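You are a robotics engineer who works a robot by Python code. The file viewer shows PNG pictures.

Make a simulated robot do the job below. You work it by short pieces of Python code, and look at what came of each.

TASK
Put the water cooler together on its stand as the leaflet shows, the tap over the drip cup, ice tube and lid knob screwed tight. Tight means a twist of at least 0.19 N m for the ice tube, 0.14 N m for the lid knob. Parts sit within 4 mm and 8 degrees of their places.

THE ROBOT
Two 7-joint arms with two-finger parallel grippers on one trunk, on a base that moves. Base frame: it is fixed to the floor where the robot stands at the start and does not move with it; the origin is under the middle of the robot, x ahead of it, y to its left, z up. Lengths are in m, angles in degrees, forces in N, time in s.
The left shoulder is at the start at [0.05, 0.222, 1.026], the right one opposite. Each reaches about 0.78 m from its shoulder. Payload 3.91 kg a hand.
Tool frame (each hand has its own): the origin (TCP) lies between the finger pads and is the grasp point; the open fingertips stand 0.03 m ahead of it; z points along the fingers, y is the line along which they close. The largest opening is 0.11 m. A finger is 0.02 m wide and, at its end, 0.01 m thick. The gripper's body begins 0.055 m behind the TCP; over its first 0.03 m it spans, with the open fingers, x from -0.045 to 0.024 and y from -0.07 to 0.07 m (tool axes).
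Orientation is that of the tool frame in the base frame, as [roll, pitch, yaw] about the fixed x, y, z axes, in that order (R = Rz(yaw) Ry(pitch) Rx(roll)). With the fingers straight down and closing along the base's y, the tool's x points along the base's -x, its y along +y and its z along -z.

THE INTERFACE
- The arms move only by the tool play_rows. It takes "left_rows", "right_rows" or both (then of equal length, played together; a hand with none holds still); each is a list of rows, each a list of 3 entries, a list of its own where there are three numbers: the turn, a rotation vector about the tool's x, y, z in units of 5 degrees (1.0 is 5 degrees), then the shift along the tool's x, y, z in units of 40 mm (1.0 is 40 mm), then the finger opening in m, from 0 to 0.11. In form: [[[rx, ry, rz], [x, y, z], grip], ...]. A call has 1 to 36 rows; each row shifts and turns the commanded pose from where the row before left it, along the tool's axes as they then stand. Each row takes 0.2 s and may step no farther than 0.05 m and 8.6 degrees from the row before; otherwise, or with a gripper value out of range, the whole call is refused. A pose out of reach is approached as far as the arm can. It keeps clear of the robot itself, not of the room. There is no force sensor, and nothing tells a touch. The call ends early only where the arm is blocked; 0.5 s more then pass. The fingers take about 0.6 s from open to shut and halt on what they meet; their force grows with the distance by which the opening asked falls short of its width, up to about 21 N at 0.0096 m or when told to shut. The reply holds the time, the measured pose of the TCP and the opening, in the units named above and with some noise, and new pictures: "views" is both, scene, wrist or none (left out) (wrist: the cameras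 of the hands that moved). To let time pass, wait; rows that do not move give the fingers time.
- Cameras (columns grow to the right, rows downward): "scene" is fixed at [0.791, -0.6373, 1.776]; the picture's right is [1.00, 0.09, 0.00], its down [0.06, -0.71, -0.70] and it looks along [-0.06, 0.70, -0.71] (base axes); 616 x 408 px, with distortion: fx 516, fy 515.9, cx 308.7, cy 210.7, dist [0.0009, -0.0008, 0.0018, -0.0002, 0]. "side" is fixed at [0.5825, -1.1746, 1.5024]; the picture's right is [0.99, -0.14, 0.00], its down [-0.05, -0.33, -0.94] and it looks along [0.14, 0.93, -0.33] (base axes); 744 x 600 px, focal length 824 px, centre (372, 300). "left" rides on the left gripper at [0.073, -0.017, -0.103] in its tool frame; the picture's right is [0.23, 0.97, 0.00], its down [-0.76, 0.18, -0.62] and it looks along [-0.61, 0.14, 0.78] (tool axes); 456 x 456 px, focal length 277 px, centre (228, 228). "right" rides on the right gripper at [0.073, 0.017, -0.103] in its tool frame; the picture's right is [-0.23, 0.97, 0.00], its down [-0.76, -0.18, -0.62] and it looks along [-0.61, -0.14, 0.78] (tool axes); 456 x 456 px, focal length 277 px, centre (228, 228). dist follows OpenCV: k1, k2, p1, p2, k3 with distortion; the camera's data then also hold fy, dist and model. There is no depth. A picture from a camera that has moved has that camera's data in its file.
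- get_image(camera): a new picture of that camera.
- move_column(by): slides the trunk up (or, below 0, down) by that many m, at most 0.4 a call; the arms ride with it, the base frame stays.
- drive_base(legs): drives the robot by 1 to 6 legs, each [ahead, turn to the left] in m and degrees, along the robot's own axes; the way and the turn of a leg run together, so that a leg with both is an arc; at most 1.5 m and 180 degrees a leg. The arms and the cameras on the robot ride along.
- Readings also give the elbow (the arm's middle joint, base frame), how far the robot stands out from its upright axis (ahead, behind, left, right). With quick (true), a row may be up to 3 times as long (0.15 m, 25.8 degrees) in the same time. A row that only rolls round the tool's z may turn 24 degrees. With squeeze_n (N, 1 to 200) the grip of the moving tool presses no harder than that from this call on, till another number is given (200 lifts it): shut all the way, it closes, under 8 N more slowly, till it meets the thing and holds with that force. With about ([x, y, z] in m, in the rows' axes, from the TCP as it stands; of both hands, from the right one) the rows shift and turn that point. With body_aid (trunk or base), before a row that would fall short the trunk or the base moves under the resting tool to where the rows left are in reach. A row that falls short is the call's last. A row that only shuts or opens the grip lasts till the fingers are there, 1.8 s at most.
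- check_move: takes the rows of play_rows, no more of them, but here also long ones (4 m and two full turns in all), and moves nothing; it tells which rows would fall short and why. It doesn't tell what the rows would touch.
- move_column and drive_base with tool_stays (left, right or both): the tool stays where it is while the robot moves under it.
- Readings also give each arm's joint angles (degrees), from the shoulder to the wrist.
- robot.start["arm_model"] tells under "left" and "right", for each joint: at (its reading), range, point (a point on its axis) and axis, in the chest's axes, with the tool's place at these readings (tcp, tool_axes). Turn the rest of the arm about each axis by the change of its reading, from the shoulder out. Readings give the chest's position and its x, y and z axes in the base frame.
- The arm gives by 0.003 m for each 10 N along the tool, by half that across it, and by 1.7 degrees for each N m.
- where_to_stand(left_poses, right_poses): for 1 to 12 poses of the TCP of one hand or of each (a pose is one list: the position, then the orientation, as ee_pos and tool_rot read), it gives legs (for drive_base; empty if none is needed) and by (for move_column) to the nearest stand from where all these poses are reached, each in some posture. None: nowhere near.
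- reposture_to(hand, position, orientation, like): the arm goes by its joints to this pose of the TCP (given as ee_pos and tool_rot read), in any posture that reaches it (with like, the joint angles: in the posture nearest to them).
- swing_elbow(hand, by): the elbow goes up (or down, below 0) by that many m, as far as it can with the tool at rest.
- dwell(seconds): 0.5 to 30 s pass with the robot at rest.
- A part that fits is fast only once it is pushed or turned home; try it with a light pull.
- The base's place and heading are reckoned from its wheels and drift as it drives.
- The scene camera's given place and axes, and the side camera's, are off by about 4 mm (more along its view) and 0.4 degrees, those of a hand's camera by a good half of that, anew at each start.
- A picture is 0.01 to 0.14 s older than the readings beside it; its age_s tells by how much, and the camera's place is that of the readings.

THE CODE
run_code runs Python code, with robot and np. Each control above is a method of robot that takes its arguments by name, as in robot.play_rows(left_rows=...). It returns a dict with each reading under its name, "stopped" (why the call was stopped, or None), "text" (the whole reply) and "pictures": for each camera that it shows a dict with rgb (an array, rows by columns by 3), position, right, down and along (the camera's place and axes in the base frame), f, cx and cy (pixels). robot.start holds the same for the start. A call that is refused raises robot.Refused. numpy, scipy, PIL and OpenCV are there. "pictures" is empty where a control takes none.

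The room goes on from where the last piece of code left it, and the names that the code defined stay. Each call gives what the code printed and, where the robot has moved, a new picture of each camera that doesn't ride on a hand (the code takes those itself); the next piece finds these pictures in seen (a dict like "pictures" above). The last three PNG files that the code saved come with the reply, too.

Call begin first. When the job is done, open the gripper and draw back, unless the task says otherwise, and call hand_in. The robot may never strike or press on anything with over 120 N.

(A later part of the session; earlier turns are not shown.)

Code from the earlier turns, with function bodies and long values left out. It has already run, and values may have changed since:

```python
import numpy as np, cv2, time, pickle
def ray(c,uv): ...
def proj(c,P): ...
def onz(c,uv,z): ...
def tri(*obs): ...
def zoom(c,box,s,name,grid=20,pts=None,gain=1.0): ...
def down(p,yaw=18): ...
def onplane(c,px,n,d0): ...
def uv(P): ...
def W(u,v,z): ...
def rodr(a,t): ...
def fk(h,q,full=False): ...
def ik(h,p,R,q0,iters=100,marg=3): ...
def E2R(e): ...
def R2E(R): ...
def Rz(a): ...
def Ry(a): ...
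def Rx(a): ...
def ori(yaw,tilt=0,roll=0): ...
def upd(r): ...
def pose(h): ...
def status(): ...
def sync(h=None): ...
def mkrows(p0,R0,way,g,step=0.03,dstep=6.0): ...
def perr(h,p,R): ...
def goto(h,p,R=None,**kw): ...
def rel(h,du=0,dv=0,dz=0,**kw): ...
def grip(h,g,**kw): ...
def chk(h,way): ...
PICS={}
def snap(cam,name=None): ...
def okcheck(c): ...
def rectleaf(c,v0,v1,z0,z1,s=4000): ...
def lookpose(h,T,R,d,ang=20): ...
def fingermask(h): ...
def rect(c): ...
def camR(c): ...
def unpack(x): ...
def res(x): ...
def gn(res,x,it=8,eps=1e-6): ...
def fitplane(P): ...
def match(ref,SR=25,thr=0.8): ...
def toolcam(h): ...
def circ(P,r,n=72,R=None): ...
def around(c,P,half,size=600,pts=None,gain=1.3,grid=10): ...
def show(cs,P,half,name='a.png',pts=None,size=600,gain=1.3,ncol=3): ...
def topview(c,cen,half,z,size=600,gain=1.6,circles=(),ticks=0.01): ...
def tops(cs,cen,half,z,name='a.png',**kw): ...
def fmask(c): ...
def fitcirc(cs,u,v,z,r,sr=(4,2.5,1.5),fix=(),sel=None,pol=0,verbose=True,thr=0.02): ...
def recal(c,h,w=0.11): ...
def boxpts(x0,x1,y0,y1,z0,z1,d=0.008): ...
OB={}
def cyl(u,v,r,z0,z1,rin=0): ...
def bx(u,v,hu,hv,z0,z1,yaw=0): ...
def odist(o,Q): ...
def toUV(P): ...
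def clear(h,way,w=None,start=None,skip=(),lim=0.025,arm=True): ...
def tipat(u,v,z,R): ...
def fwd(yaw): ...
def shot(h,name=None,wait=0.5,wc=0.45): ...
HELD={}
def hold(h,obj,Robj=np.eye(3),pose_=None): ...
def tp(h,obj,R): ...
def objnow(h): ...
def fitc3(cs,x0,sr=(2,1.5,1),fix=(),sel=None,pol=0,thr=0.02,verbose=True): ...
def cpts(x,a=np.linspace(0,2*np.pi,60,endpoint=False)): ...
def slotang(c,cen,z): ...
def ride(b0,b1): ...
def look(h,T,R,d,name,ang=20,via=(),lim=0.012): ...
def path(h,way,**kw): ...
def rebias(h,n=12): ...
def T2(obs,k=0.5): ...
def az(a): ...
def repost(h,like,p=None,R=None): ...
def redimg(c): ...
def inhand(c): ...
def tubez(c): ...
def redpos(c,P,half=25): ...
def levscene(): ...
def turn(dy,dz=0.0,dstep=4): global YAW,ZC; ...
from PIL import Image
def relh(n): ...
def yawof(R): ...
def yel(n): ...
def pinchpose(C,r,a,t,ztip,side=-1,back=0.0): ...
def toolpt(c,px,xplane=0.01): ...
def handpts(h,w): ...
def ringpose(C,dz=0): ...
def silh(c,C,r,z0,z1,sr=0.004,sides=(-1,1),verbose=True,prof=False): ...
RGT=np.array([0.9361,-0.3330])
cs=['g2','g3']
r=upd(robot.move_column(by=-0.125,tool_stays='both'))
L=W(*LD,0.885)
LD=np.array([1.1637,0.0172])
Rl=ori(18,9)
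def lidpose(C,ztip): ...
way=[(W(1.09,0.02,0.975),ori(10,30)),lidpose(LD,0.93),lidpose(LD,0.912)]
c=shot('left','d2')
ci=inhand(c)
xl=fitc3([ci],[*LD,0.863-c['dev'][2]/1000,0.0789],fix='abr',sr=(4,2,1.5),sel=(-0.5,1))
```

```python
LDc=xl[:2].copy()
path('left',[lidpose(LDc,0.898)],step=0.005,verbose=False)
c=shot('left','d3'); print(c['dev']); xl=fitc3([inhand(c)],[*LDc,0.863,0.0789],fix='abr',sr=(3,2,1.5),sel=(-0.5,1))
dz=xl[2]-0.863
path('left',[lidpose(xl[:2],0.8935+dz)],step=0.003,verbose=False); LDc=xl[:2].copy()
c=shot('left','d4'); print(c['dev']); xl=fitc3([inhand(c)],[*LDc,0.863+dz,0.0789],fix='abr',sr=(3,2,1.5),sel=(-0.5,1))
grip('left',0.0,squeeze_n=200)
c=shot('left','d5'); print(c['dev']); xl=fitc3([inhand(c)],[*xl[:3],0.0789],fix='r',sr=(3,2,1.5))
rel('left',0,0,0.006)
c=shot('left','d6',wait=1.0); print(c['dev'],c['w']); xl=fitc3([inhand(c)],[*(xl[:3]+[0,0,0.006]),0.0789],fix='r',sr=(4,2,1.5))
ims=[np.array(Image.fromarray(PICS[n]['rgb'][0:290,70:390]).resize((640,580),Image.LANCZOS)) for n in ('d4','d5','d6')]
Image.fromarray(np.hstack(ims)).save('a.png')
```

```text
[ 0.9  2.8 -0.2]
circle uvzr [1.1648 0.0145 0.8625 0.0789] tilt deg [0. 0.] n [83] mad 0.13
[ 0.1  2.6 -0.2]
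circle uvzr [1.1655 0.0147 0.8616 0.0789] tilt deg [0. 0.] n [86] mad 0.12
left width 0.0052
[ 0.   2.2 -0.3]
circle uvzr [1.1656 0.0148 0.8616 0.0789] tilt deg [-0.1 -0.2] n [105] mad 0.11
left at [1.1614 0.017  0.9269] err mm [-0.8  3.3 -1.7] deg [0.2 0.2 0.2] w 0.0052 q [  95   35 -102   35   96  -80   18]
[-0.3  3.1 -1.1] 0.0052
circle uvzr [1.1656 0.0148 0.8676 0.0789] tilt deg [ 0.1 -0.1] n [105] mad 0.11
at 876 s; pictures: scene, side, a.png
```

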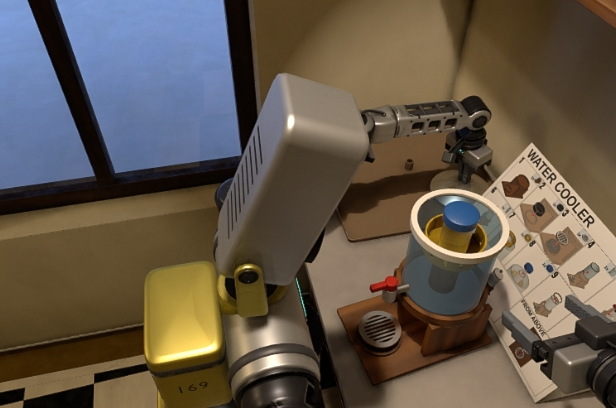

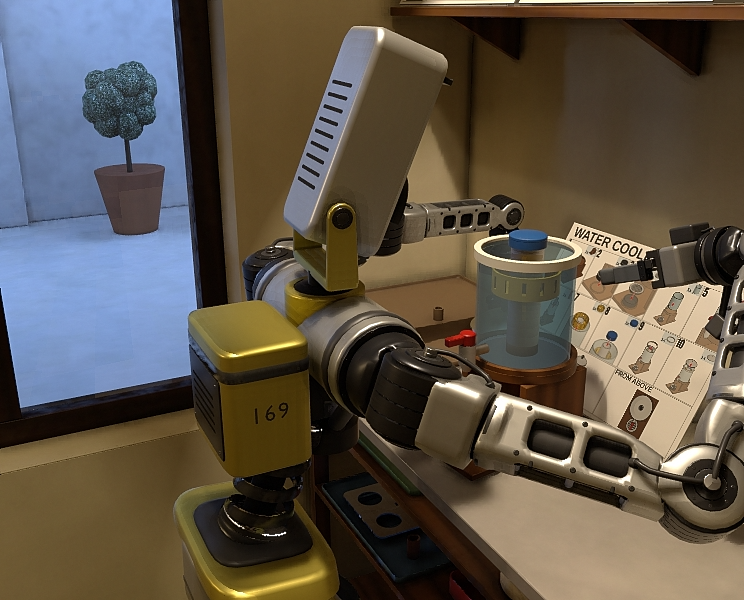

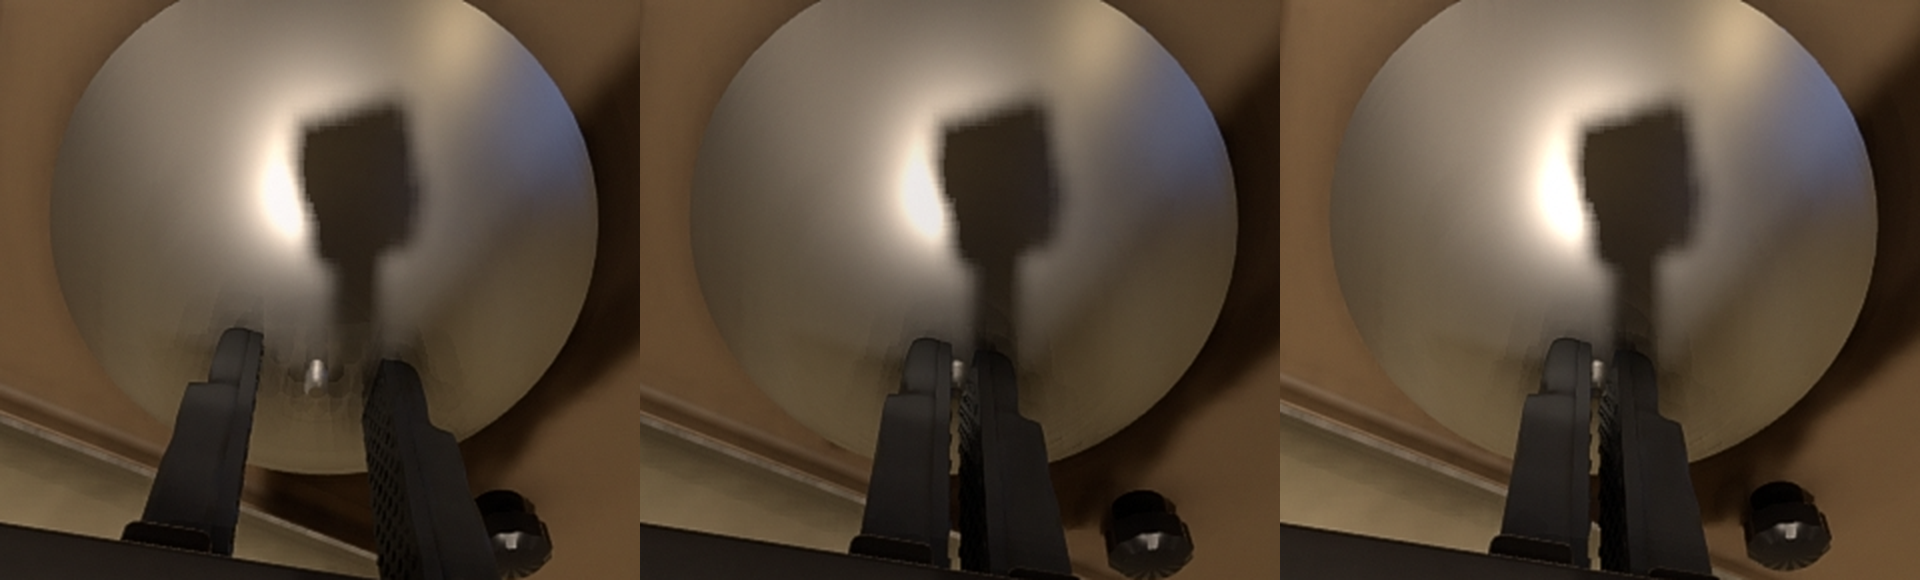

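```python
c=shot('left','d7',wait=5.0); x1=fitc3([inhand(c)],[*xl[:3],0.0789],fix='r',sr=(2,1.5))
hold('left',W(*x1[:3])); print(HELD['left'][0])
for k in ('lid','lid2','lid3','stud'): del OB[k]
if abs(x1[2]-xl[2])<0.0003:
    way=[tp('left',W(1.15,0.015,0.90),Rl),tp('left',W(1.03,0.0,0.97),ori(0,9))]
    clear('left',way); path('left',way,step=0.015)
    c=shot('left','d8'); x1=fitc3([inhand(c)],[1.03,0.0,0.97,0.0789],fix='r',sr=(3,2,1.5))
    r=upd(robot.move_column(by=0.125,tool_stays='both')); print(r['stopped'])
    c=shot('left','d8'); print(c['dev']); x1=fitc3([inhand(c)],[1.03,0.0,0.97,0.0789],fix='r',sr=(3,2,1.5)); status()
```

```text
circle uvzr [1.1656 0.0148 0.8676 0.0789] tilt deg [ 0.1 -0.1] n [105] mad 0.09
[0.006  0.0001 0.0608]
clear mm: {}
left at [1.0263 0.0026 1.0288] err mm [-0.2  2.7 -2.2] deg [0.1 0.1 0.2] w 0.0052 q [ 113   64 -101   86   96  -93   23]
circle uvzr [1.03   0.0001 0.9701 0.0789] tilt deg [ 0.  -0.4] n [105] mad 0.13
None
[ 0.7  2.9 -1.4]
circle uvzr [1.03   0.0001 0.97   0.0789] tilt deg [ 0.1 -0.3] n [104] mad 0.13
t 887.8 base uv [ 0.5384 -0.3889] hd -0.2 chest z 1.23 out [0.521, 0.293, 0.55, 0.529]
left uvz [1.0267 0.0019 1.0295] z [ 0.156  0.003 -0.988] y [-0.006  1.     0.002] w 0.0052 q [101.2, 66.4, -107.4, 90.7, 90.6, -74.7, 24.7] elb [0.727 0.1   1.252]
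right uvz [ 0.9629 -0.5526  1.1795] z [-0.032  0.927 -0.375] y [-0.999 -0.035 -0.001] w 0.0897 q [49.2, 53.4, -30.0, 101.5, 126.9, -77.7, -53.1] elb [ 0.737 -0.843  1.124]
at 888 s; pictures: scene, side
```

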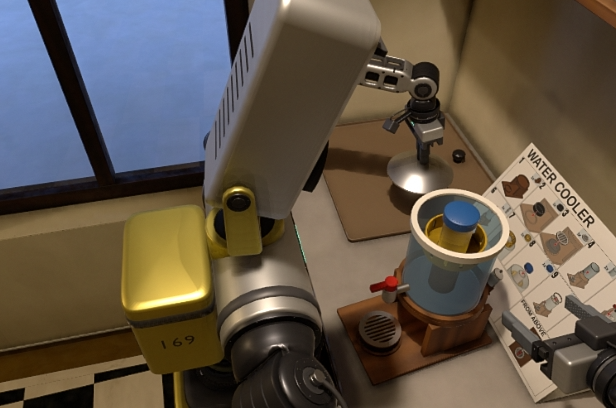

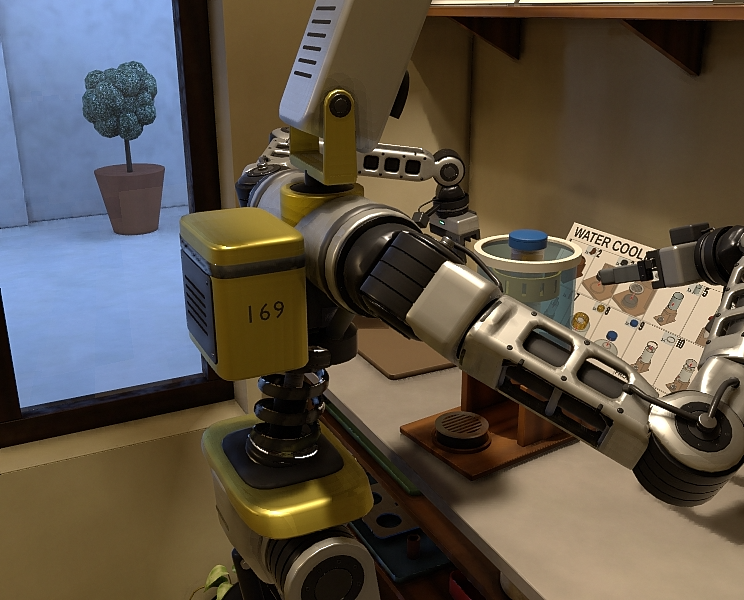

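```python
rebias('left',8)
Rl=ori(0,9)
way=[tp('left',W(1.0,-0.05,1.15),Rl),tp('left',W(0.985,-0.13,1.212),Rl),tp('left',W(0.985,-0.22,1.212),Rl),tp('left',W(0.99,-0.333,1.212),Rl)]
clear('left',way); print(chk('left',way)['text']); path('left',way,step=0.018)
c=shot('left','d9'); ci=inhand(c); print(c['dev'],c['rdev'].round(2))
x1=fitc3([ci],[0.99,-0.333,1.212,0.0789],fix='r',sr=(3,2,1.5))
cr=shot('right','r40')
zoom(ci,(0,0,456,290),2.5,None,grid=20,pts=proj(ci,np.vstack([cpts(x1),cpts([*RGT,1.155,0.0803])])),gain=1.2).save('a.png')
show([cr],W(0.965,-0.333,1.19),0.12,size=1100,name='b.png',gain=1.2)
```

```text
rebias left 8 [-0.82  2.43 -1.12  0.13  0.09  0.12] sd [0.48 0.33 0.67 0.07 0.05 0.12]
clear mm: {}
13 every row is in reach
every row is in reach
left at [ 0.9863 -0.3331  1.2717] err mm [-0.2 -0.  -1.3] deg [0.1 0.  0.3] w 0.0052 q [123  20 -92  83 112 -99  65]
[-0.1  1.2 -1.4] [0.09 0.05 0.26]
circle uvzr [ 0.9901 -0.3329  1.2115  0.0789] tilt deg [-0.3 -0.3] n [102] mad 0.11
at 895 s; pictures: scene, side, a.png, b.png
```

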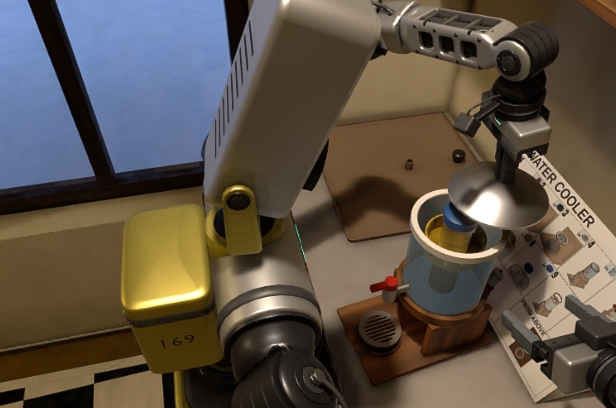

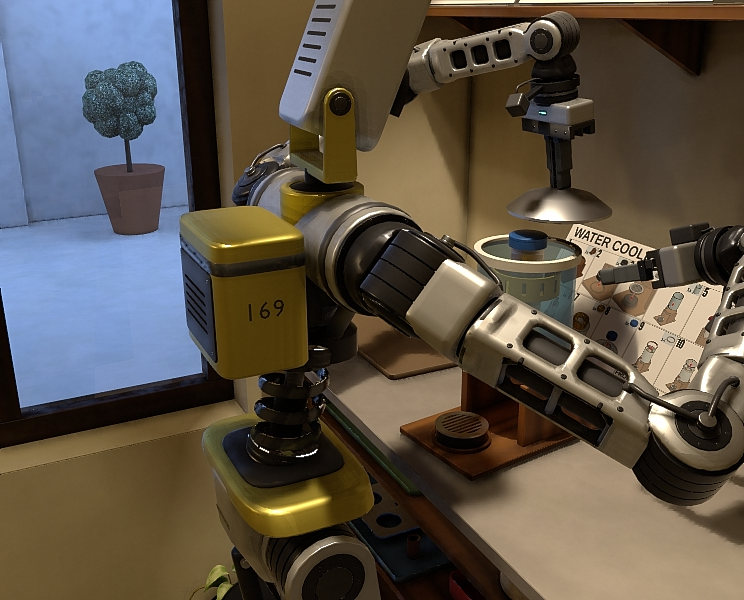

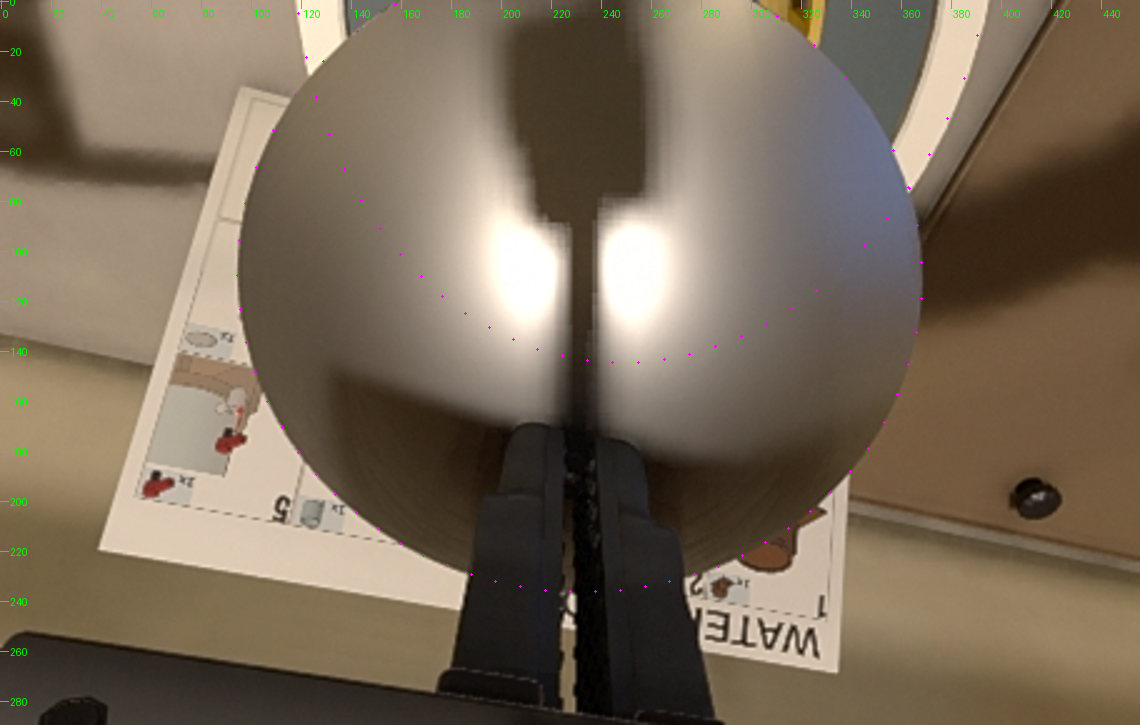

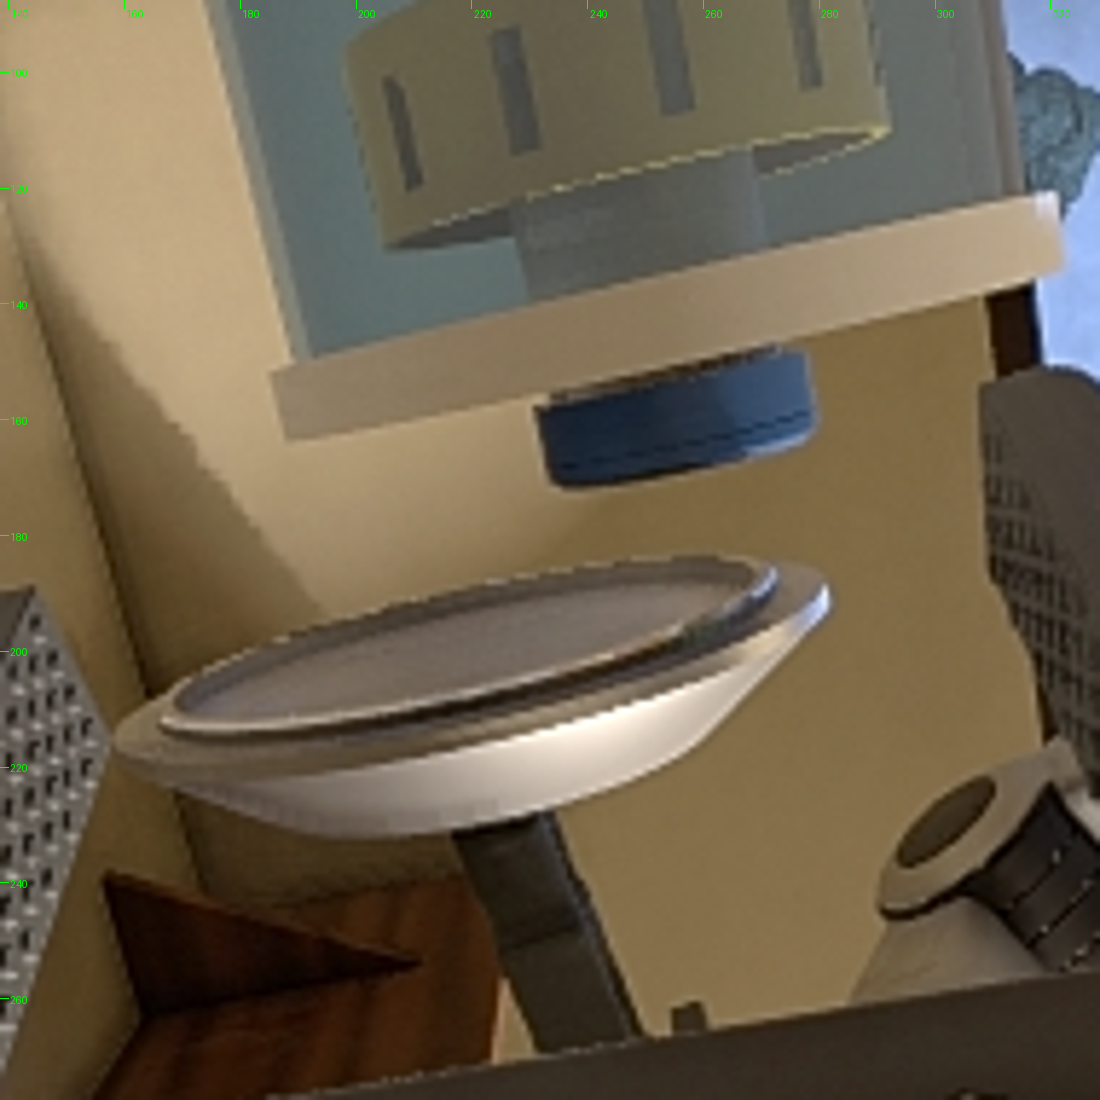

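```python
import copy
def fitvis(c,x0,fix,lid,sr=(3,2,1.5)):
    # hide what the lid covers
    global fmask
    old=fmask; m0=old(c).copy(); poly=proj(c,cpts([*lid[:3],0.0815])).astype(np.int32); mm=np.ones(m0.shape,np.uint8); cv2.fillPoly(mm,[poly],0)
    fmask=lambda c_: m0*mm
    try: return fitc3([c],x0,fix=fix,sr=sr)
    finally: fmask=old
xo=fitvis(ci,[*RGT,1.1562,0.0803],'urab',x1); xi=fitvis(ci,[*RGT,1.1562,0.0693],'urab',x1)
xo2=fitvis(ci,[*xo[:3],0.0803],'rab',x1)
xlip=fitc3([cr],[0.99,-0.332,1.202,0.068],fix='ab',sr=(3,2,1.5))
C_=np.array([RGT[0],(xo[1]+xi[1])/2])
path('left',[tp('left',W(*C_,1.205),Rl),tp('left',W(*C_,1.172),Rl)],step=0.01)
c=shot('left','d10'); ci=inhand(c); print(c['dev'],c['rdev'].round(2))
x1=fitc3([ci],[*C_,1.1715,0.0789],fix='r',sr=(3,2,1.5))
cr=shot('right','r41')
silh(cr,RGT,0.0803,1.143,1.153,sr=0.003); silh(cr,RGT,0.0789,1.168,1.170,sr=0.003); silh(cr,RGT,0.068,1.162,1.166,sr=0.003)
zoom(ci,(0,0,456,290),2.5,None,grid=20,pts=proj(ci,np.vstack([cpts(x1)])),gain=1.2).save('a.png')
show([cr],W(*RGT,1.165),0.10,size=1100,name='b.png',gain=1.2)
```

```text
circle uvzr [ 0.9361 -0.3329  1.1565  0.0803] tilt deg [0. 0.] n [13] mad 0.07
circle uvzr [ 0.9361 -0.3329  1.1561  0.0693] tilt deg [0. 0.] n [10] mad 0.0
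circle uvzr [ 0.9364 -0.3328  1.1564  0.0803] tilt deg [0. 0.] n [14] mad 0.12
circle uvzr [ 0.9475 -0.679   1.1482  0.0004] tilt deg [0. 0.] n [154] mad 0.27
left at [ 0.9314 -0.3334  1.2334] err mm [-1.2 -0.4  0.4] deg [0.1 0.  0.3] w 0.0052 q [123  25 -92 101 113 -94  77]
[-1.7 -0.2 -0.1] [0.07 0.03 0.26]
circle uvzr [ 0.9363 -0.3328  1.1716  0.0789] tilt deg [-0.2 -0.3] n [105] mad 0.12
across [-1.   -0.03] edges mm [1.2 0.6] mean 0.9
across [-1.   -0.03] edges mm [2.9 2.2] mean 2.55
across [-1.   -0.03] edges mm [2.6 2.9] mean 2.75
at 898 s; pictures: scene, side, a.png, b.png
```

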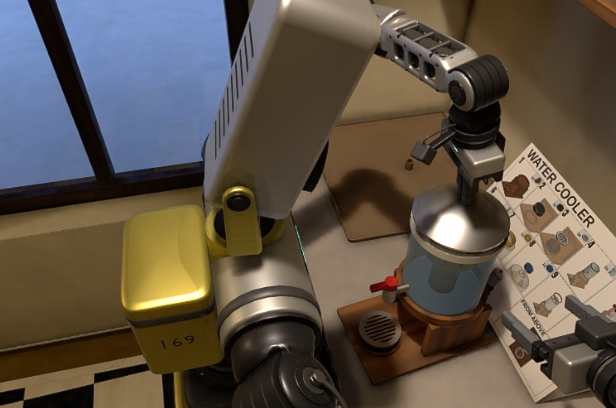

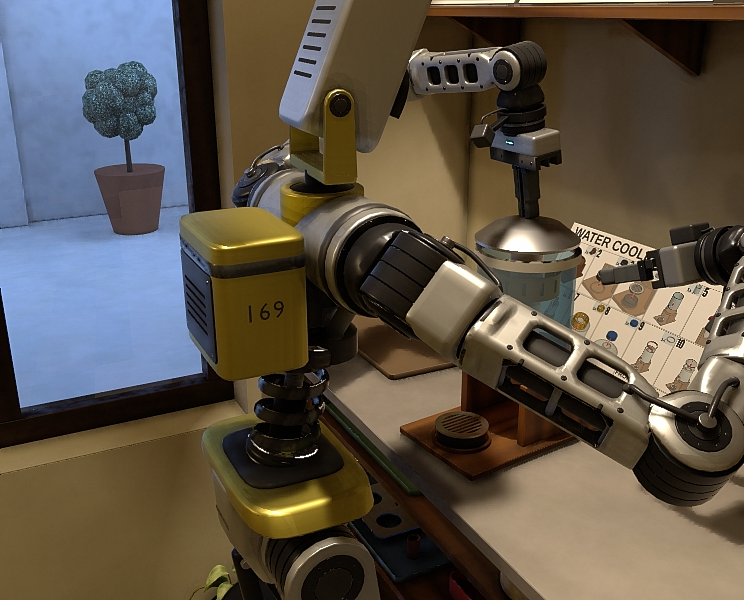

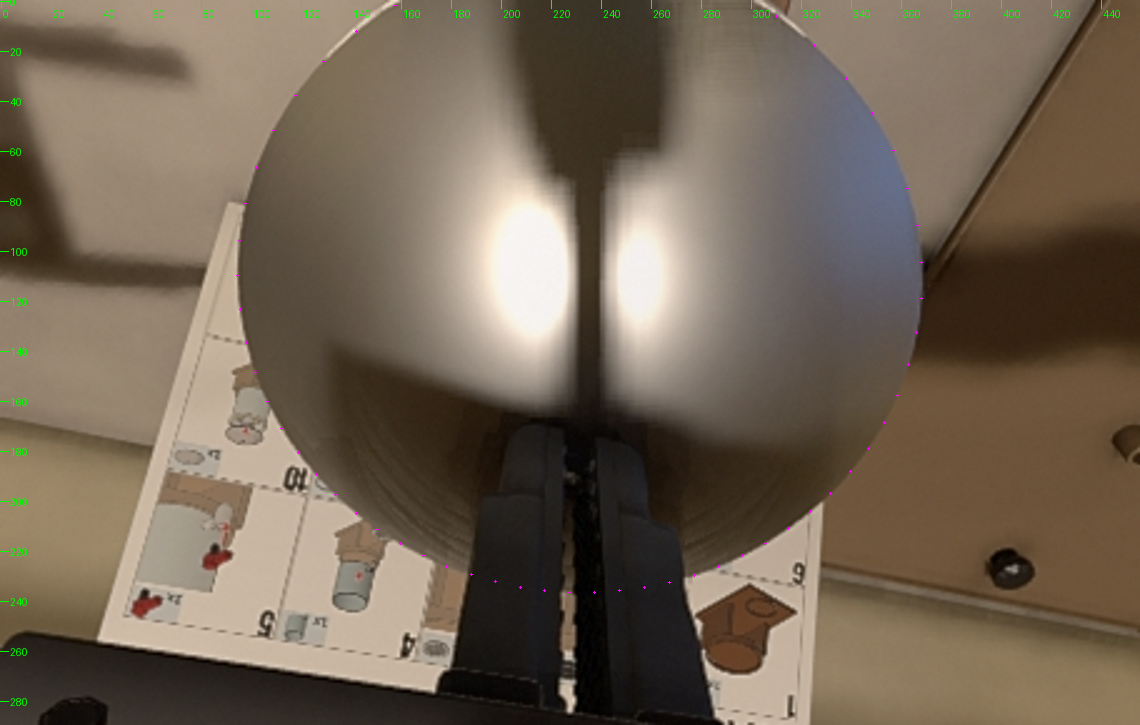

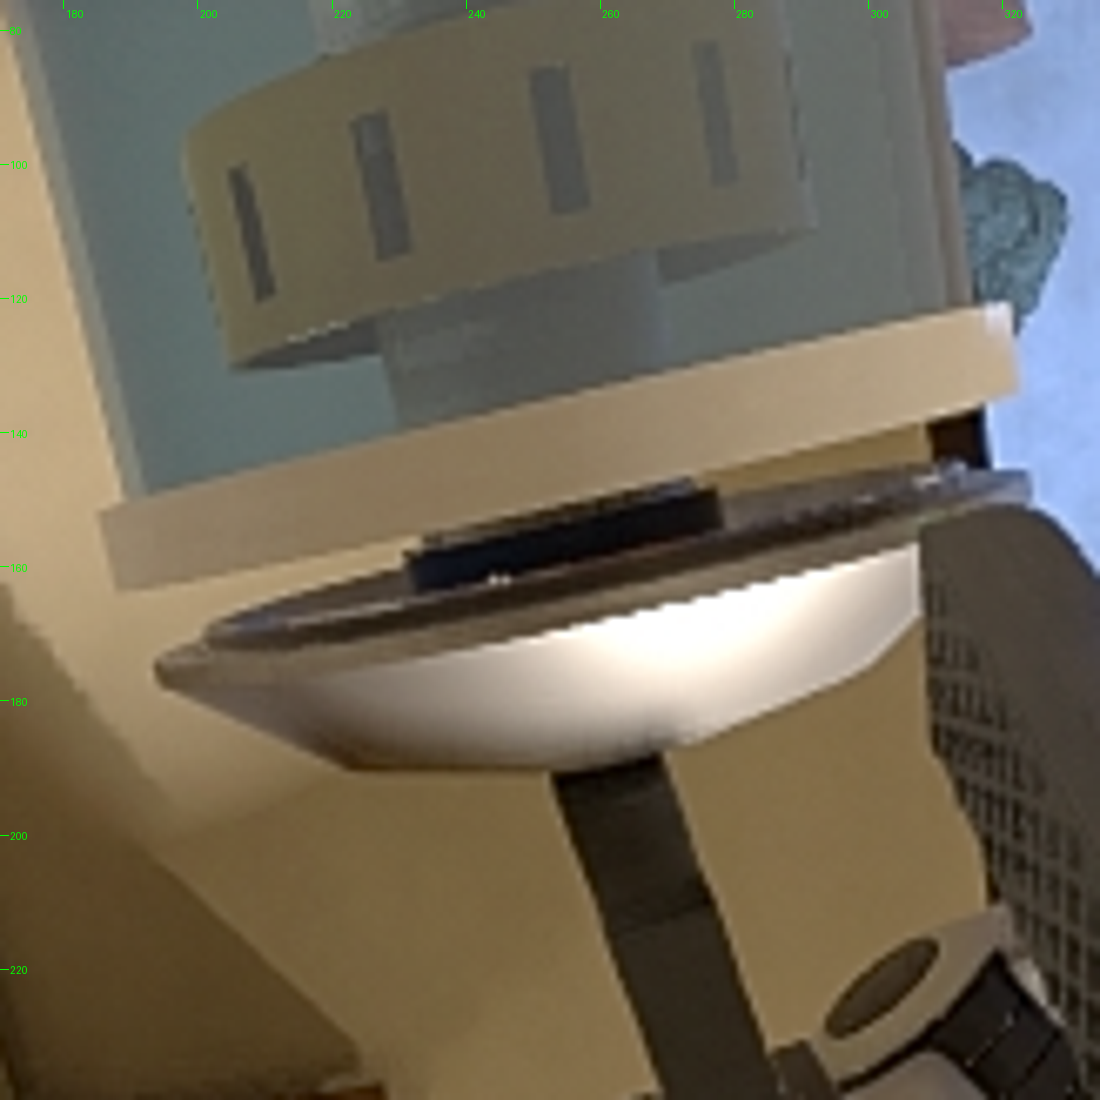

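```python
C_=np.array([0.9377,-0.3325])
path('left',[tp('left',W(*C_,1.168),Rl)],step=0.005,verbose=False)
c=shot('left','d11'); ci=inhand(c); print(c['dev'],c['rdev'].round(2))
x1=fitc3([ci],[*C_,1.1676,0.0789],fix='r',sr=(3,2,1.5))
cr=shot('right','r41')
silh(cr,RGT,0.0803,1.143,1.153,sr=0.003); silh(cr,RGT,0.0789,1.164,1.166,sr=0.003); silh(cr,RGT,0.068,1.158,1.162,sr=0.003)
P=proj(ci,np.vstack([cpts(x1,np.linspace(0,2*np.pi,240)),cpts([x1[0],x1[1],1.155,0.0803],np.linspace(0,2*np.pi,240))]))
Image.fromarray(np.hstack([np.array(zoom(ci,(100,0,170,60),12,None,grid=10,pts=P,gain=1.0)),np.array(zoom(ci,(285,0,355,60),12,None,grid=10,pts=P,gain=1.0))])).save('a.png')
show([cr],W(*RGT,1.165),0.10,size=1100,name='b.png',gain=1.2)
```

```text
[-0.8  1.2  1. ] [ 0.11 -0.01  0.2 ]
circle uvzr [ 0.9379 -0.3324  1.1676  0.0789] tilt deg [-0.2 -0.3] n [105] mad 0.13
across [-1.   -0.03] edges mm [1.1 0.6] mean 0.85
across [-1.   -0.03] edges mm [ 1.3 -0.1] mean 0.6
across [-1.   -0.03] edges mm [0.3 1.3] mean 0.8
at 900 s; pictures: scene, side, a.png, b.png
```

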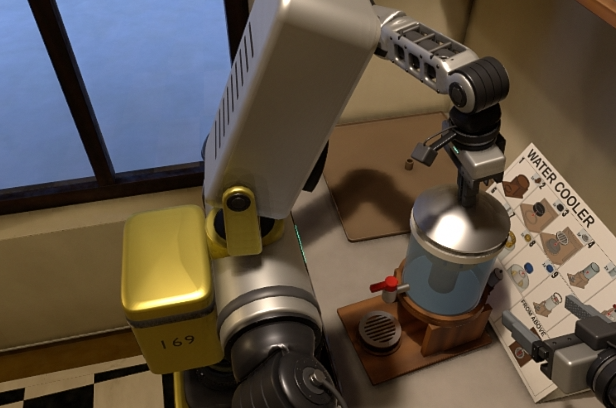

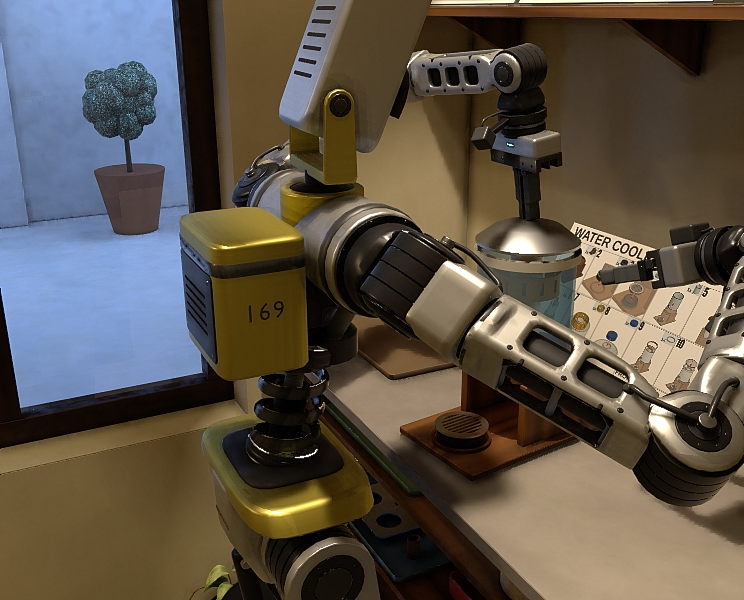

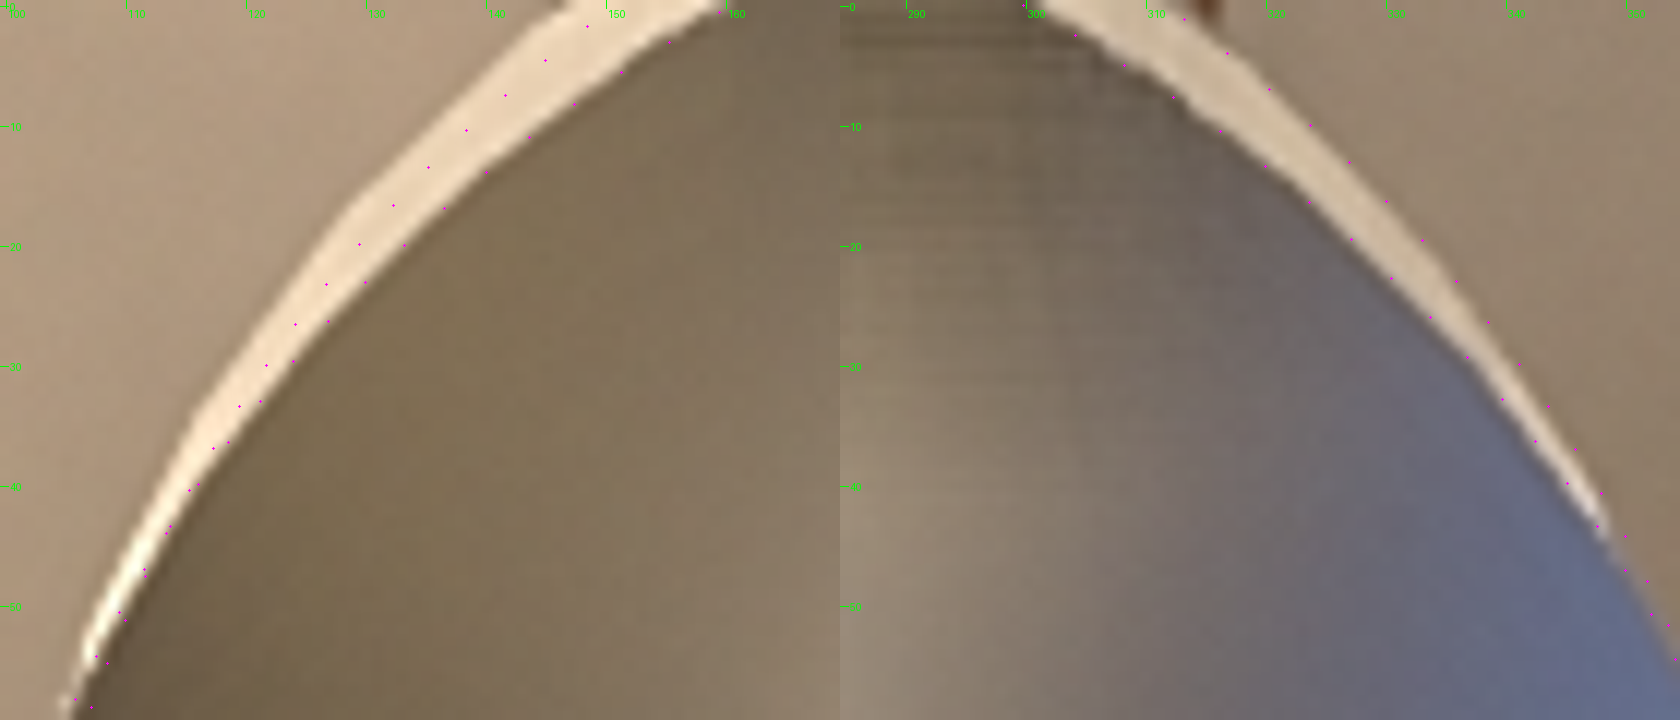

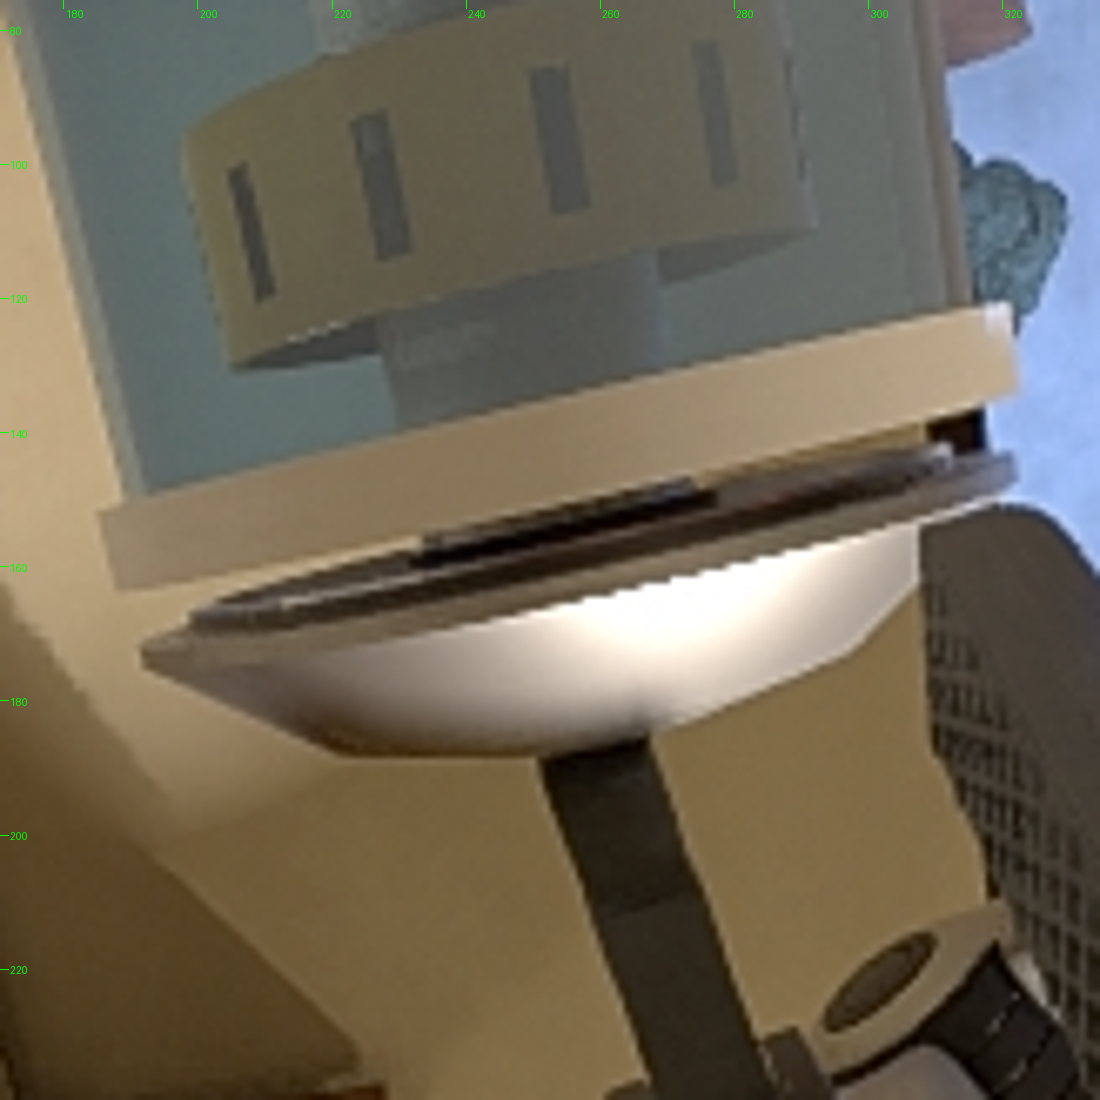

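```python
C_=np.array([0.9376,-0.3333])
outr=[]
for z in (1.1645,1.1615,1.1595,1.158,1.1568):
    path('left',[tp('left',W(*C_,z),Rl)],step=0.003,verbose=False)
    c=shot('left','d12'); ci=inhand(c); print(z,c['dev'],c['rdev'].round(2))
    x1=fitc3([ci],[C_[0]+0.0002,C_[1],z-0.0004,0.0789,*x1[4:]],fix='r',sr=(3,2,1.5))
    outr.append(shot('right','r42'))
    if np.abs(x1[4:]).max()>0.02 or c['dev'][2]>2.2: break
show(outr,W(*RGT,1.16),0.10,size=640,name='b.png',gain=1.2)
```

```text
1.1645 [-0.9  1.   0.4] [0.06 0.03 0.21]
circle uvzr [ 0.9378 -0.3332  1.1641  0.0789] tilt deg [-0.2 -0.2] n [105] mad 0.13
1.1615 [-0.7  1.2 -0.2] [0.08 0.03 0.28]
circle uvzr [ 0.9378 -0.3332  1.161   0.0789] tilt deg [-0.2 -0.2] n [105] mad 0.13
1.1595 [0.3 0.5 0.6] [0.11 0.06 0.26]
circle uvzr [ 0.9378 -0.3332  1.159   0.0789] tilt deg [-0.1 -0.2] n [103] mad 0.12
1.158 [-1.3  0.3  0.9] [ 0.08 -0.    0.27]
circle uvzr [ 0.9378 -0.3332  1.1574  0.0789] tilt deg [-0.  -0.2] n [101] mad 0.12
1.1568 [-1.4  0.4  2.2] [ 0.04 -0.11  0.22]
circle uvzr [ 0.9377 -0.3332  1.1562  0.0789] tilt deg [-0.1 -0.2] n [102] mad 0.12
at 907 s; pictures: scene, side, b.png
```

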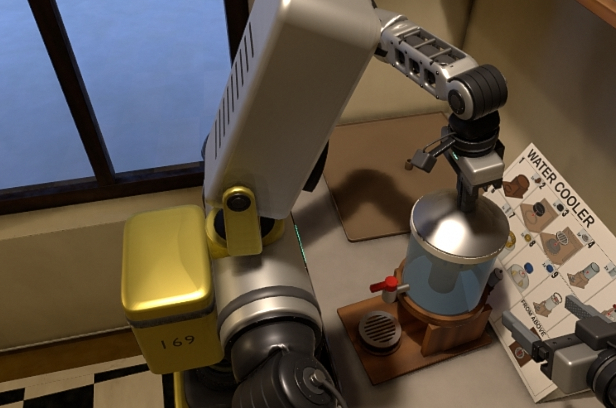

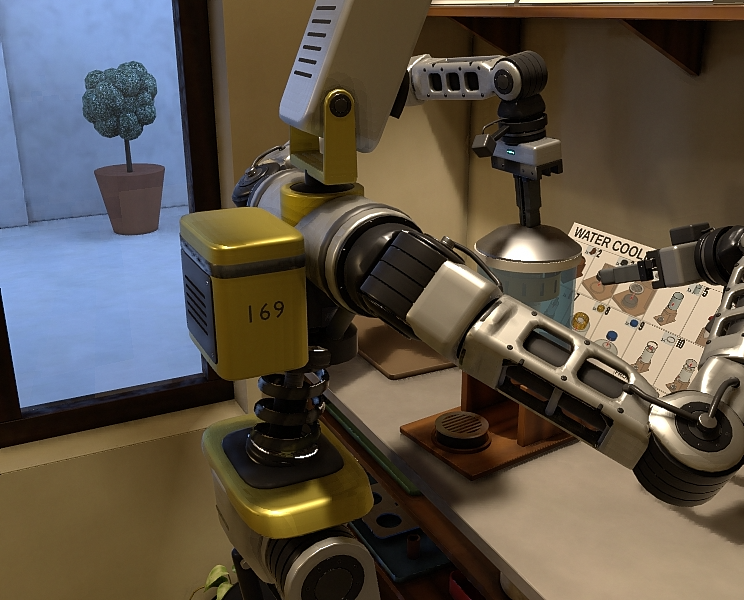

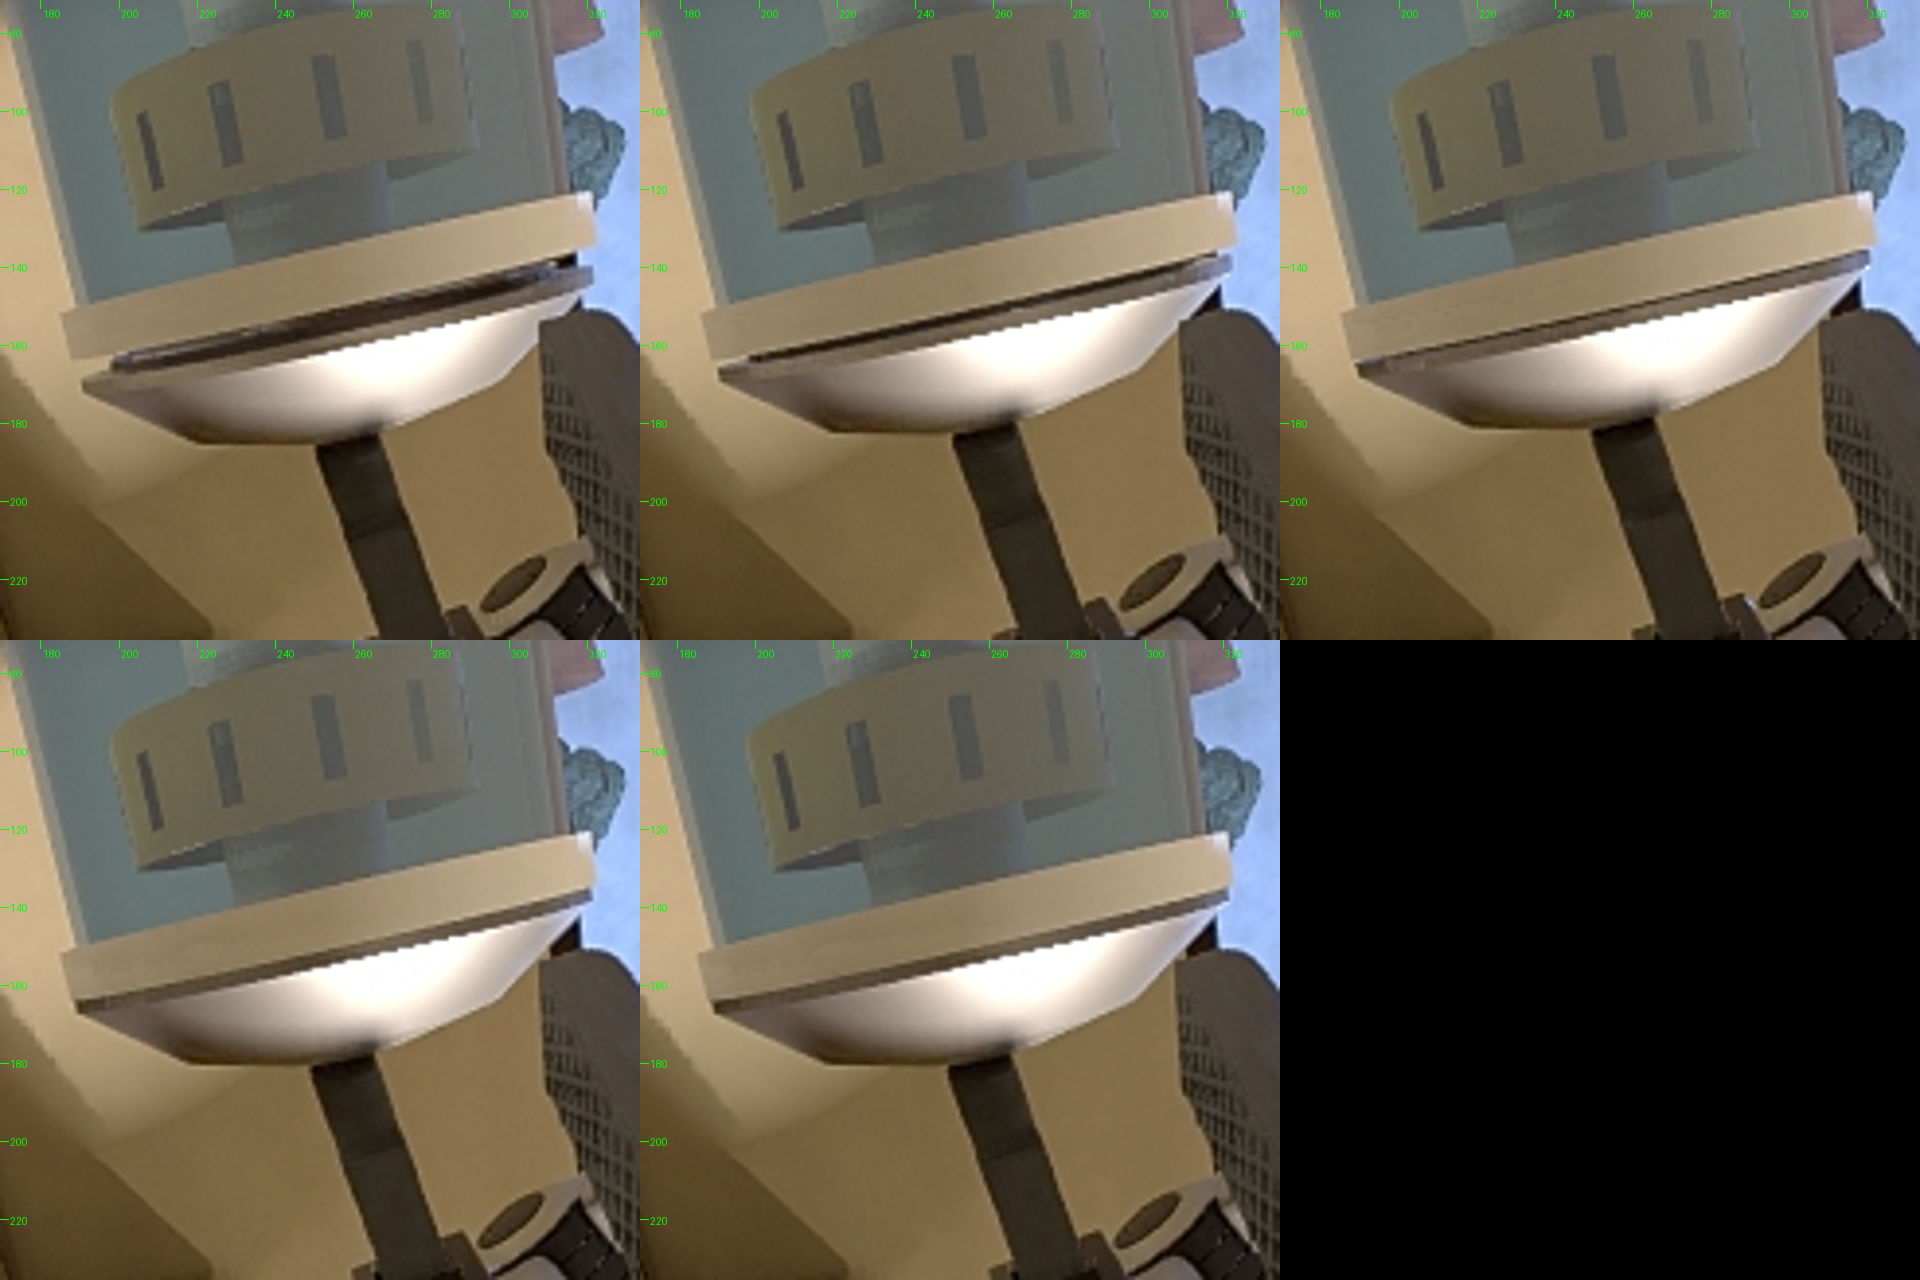

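```python
path('left',[tp('left',W(*C_,1.155),Rl)],step=0.003,verbose=False)
c=shot('left','d12'); print(c['dev'])
path('left',[tp('left',W(*C_,1.158),Rl)],step=0.003,verbose=False)
grip('left',0.05)
rel('left',0,0,0.035)
c=shot('left','d13'); print(c['dev'],c['rdev'].round(2))
xl=fitc3([c],[*RGT,1.158,0.0789],fix='r',sr=(2,1.5,1))
cr=shot('right','r43')
for k,(r_,z_) in dict(lid=(0.079,1.163),lid2=(0.065,1.177),lid3=(0.045,1.188),stud=(0.003,1.198)).items(): OB[k]=cyl(*RGT,r_,1.15,z_,0)
show([c],W(*RGT,1.17),0.10,size=800,pts=cpts(xl))
show([cr],W(*RGT,1.17),0.10,size=1000,name='b.png',gain=1.2,pts=np.array([W(*RGT,z) for z in np.arange(1.18,1.2051,0.005)]))
```

```text
[-1.   0.5  4.3]
left width 0.0502
left at [ 0.9339 -0.3331  1.2538] err mm [-0.2  0.2 -0.2] deg [ 0.1 -0.1  0.2] w 0.0502 q [125  24 -91  98 115 -96  75]
[ 0.1  0.8 -0.1] [ 0.08 -0.13  0.14]
circle uvzr [ 0.9372 -0.3325  1.158   0.0789] tilt deg [ 0.  -0.1] n [100] mad 0.12
at 912 s; pictures: scene, side, a.png, b.png
```

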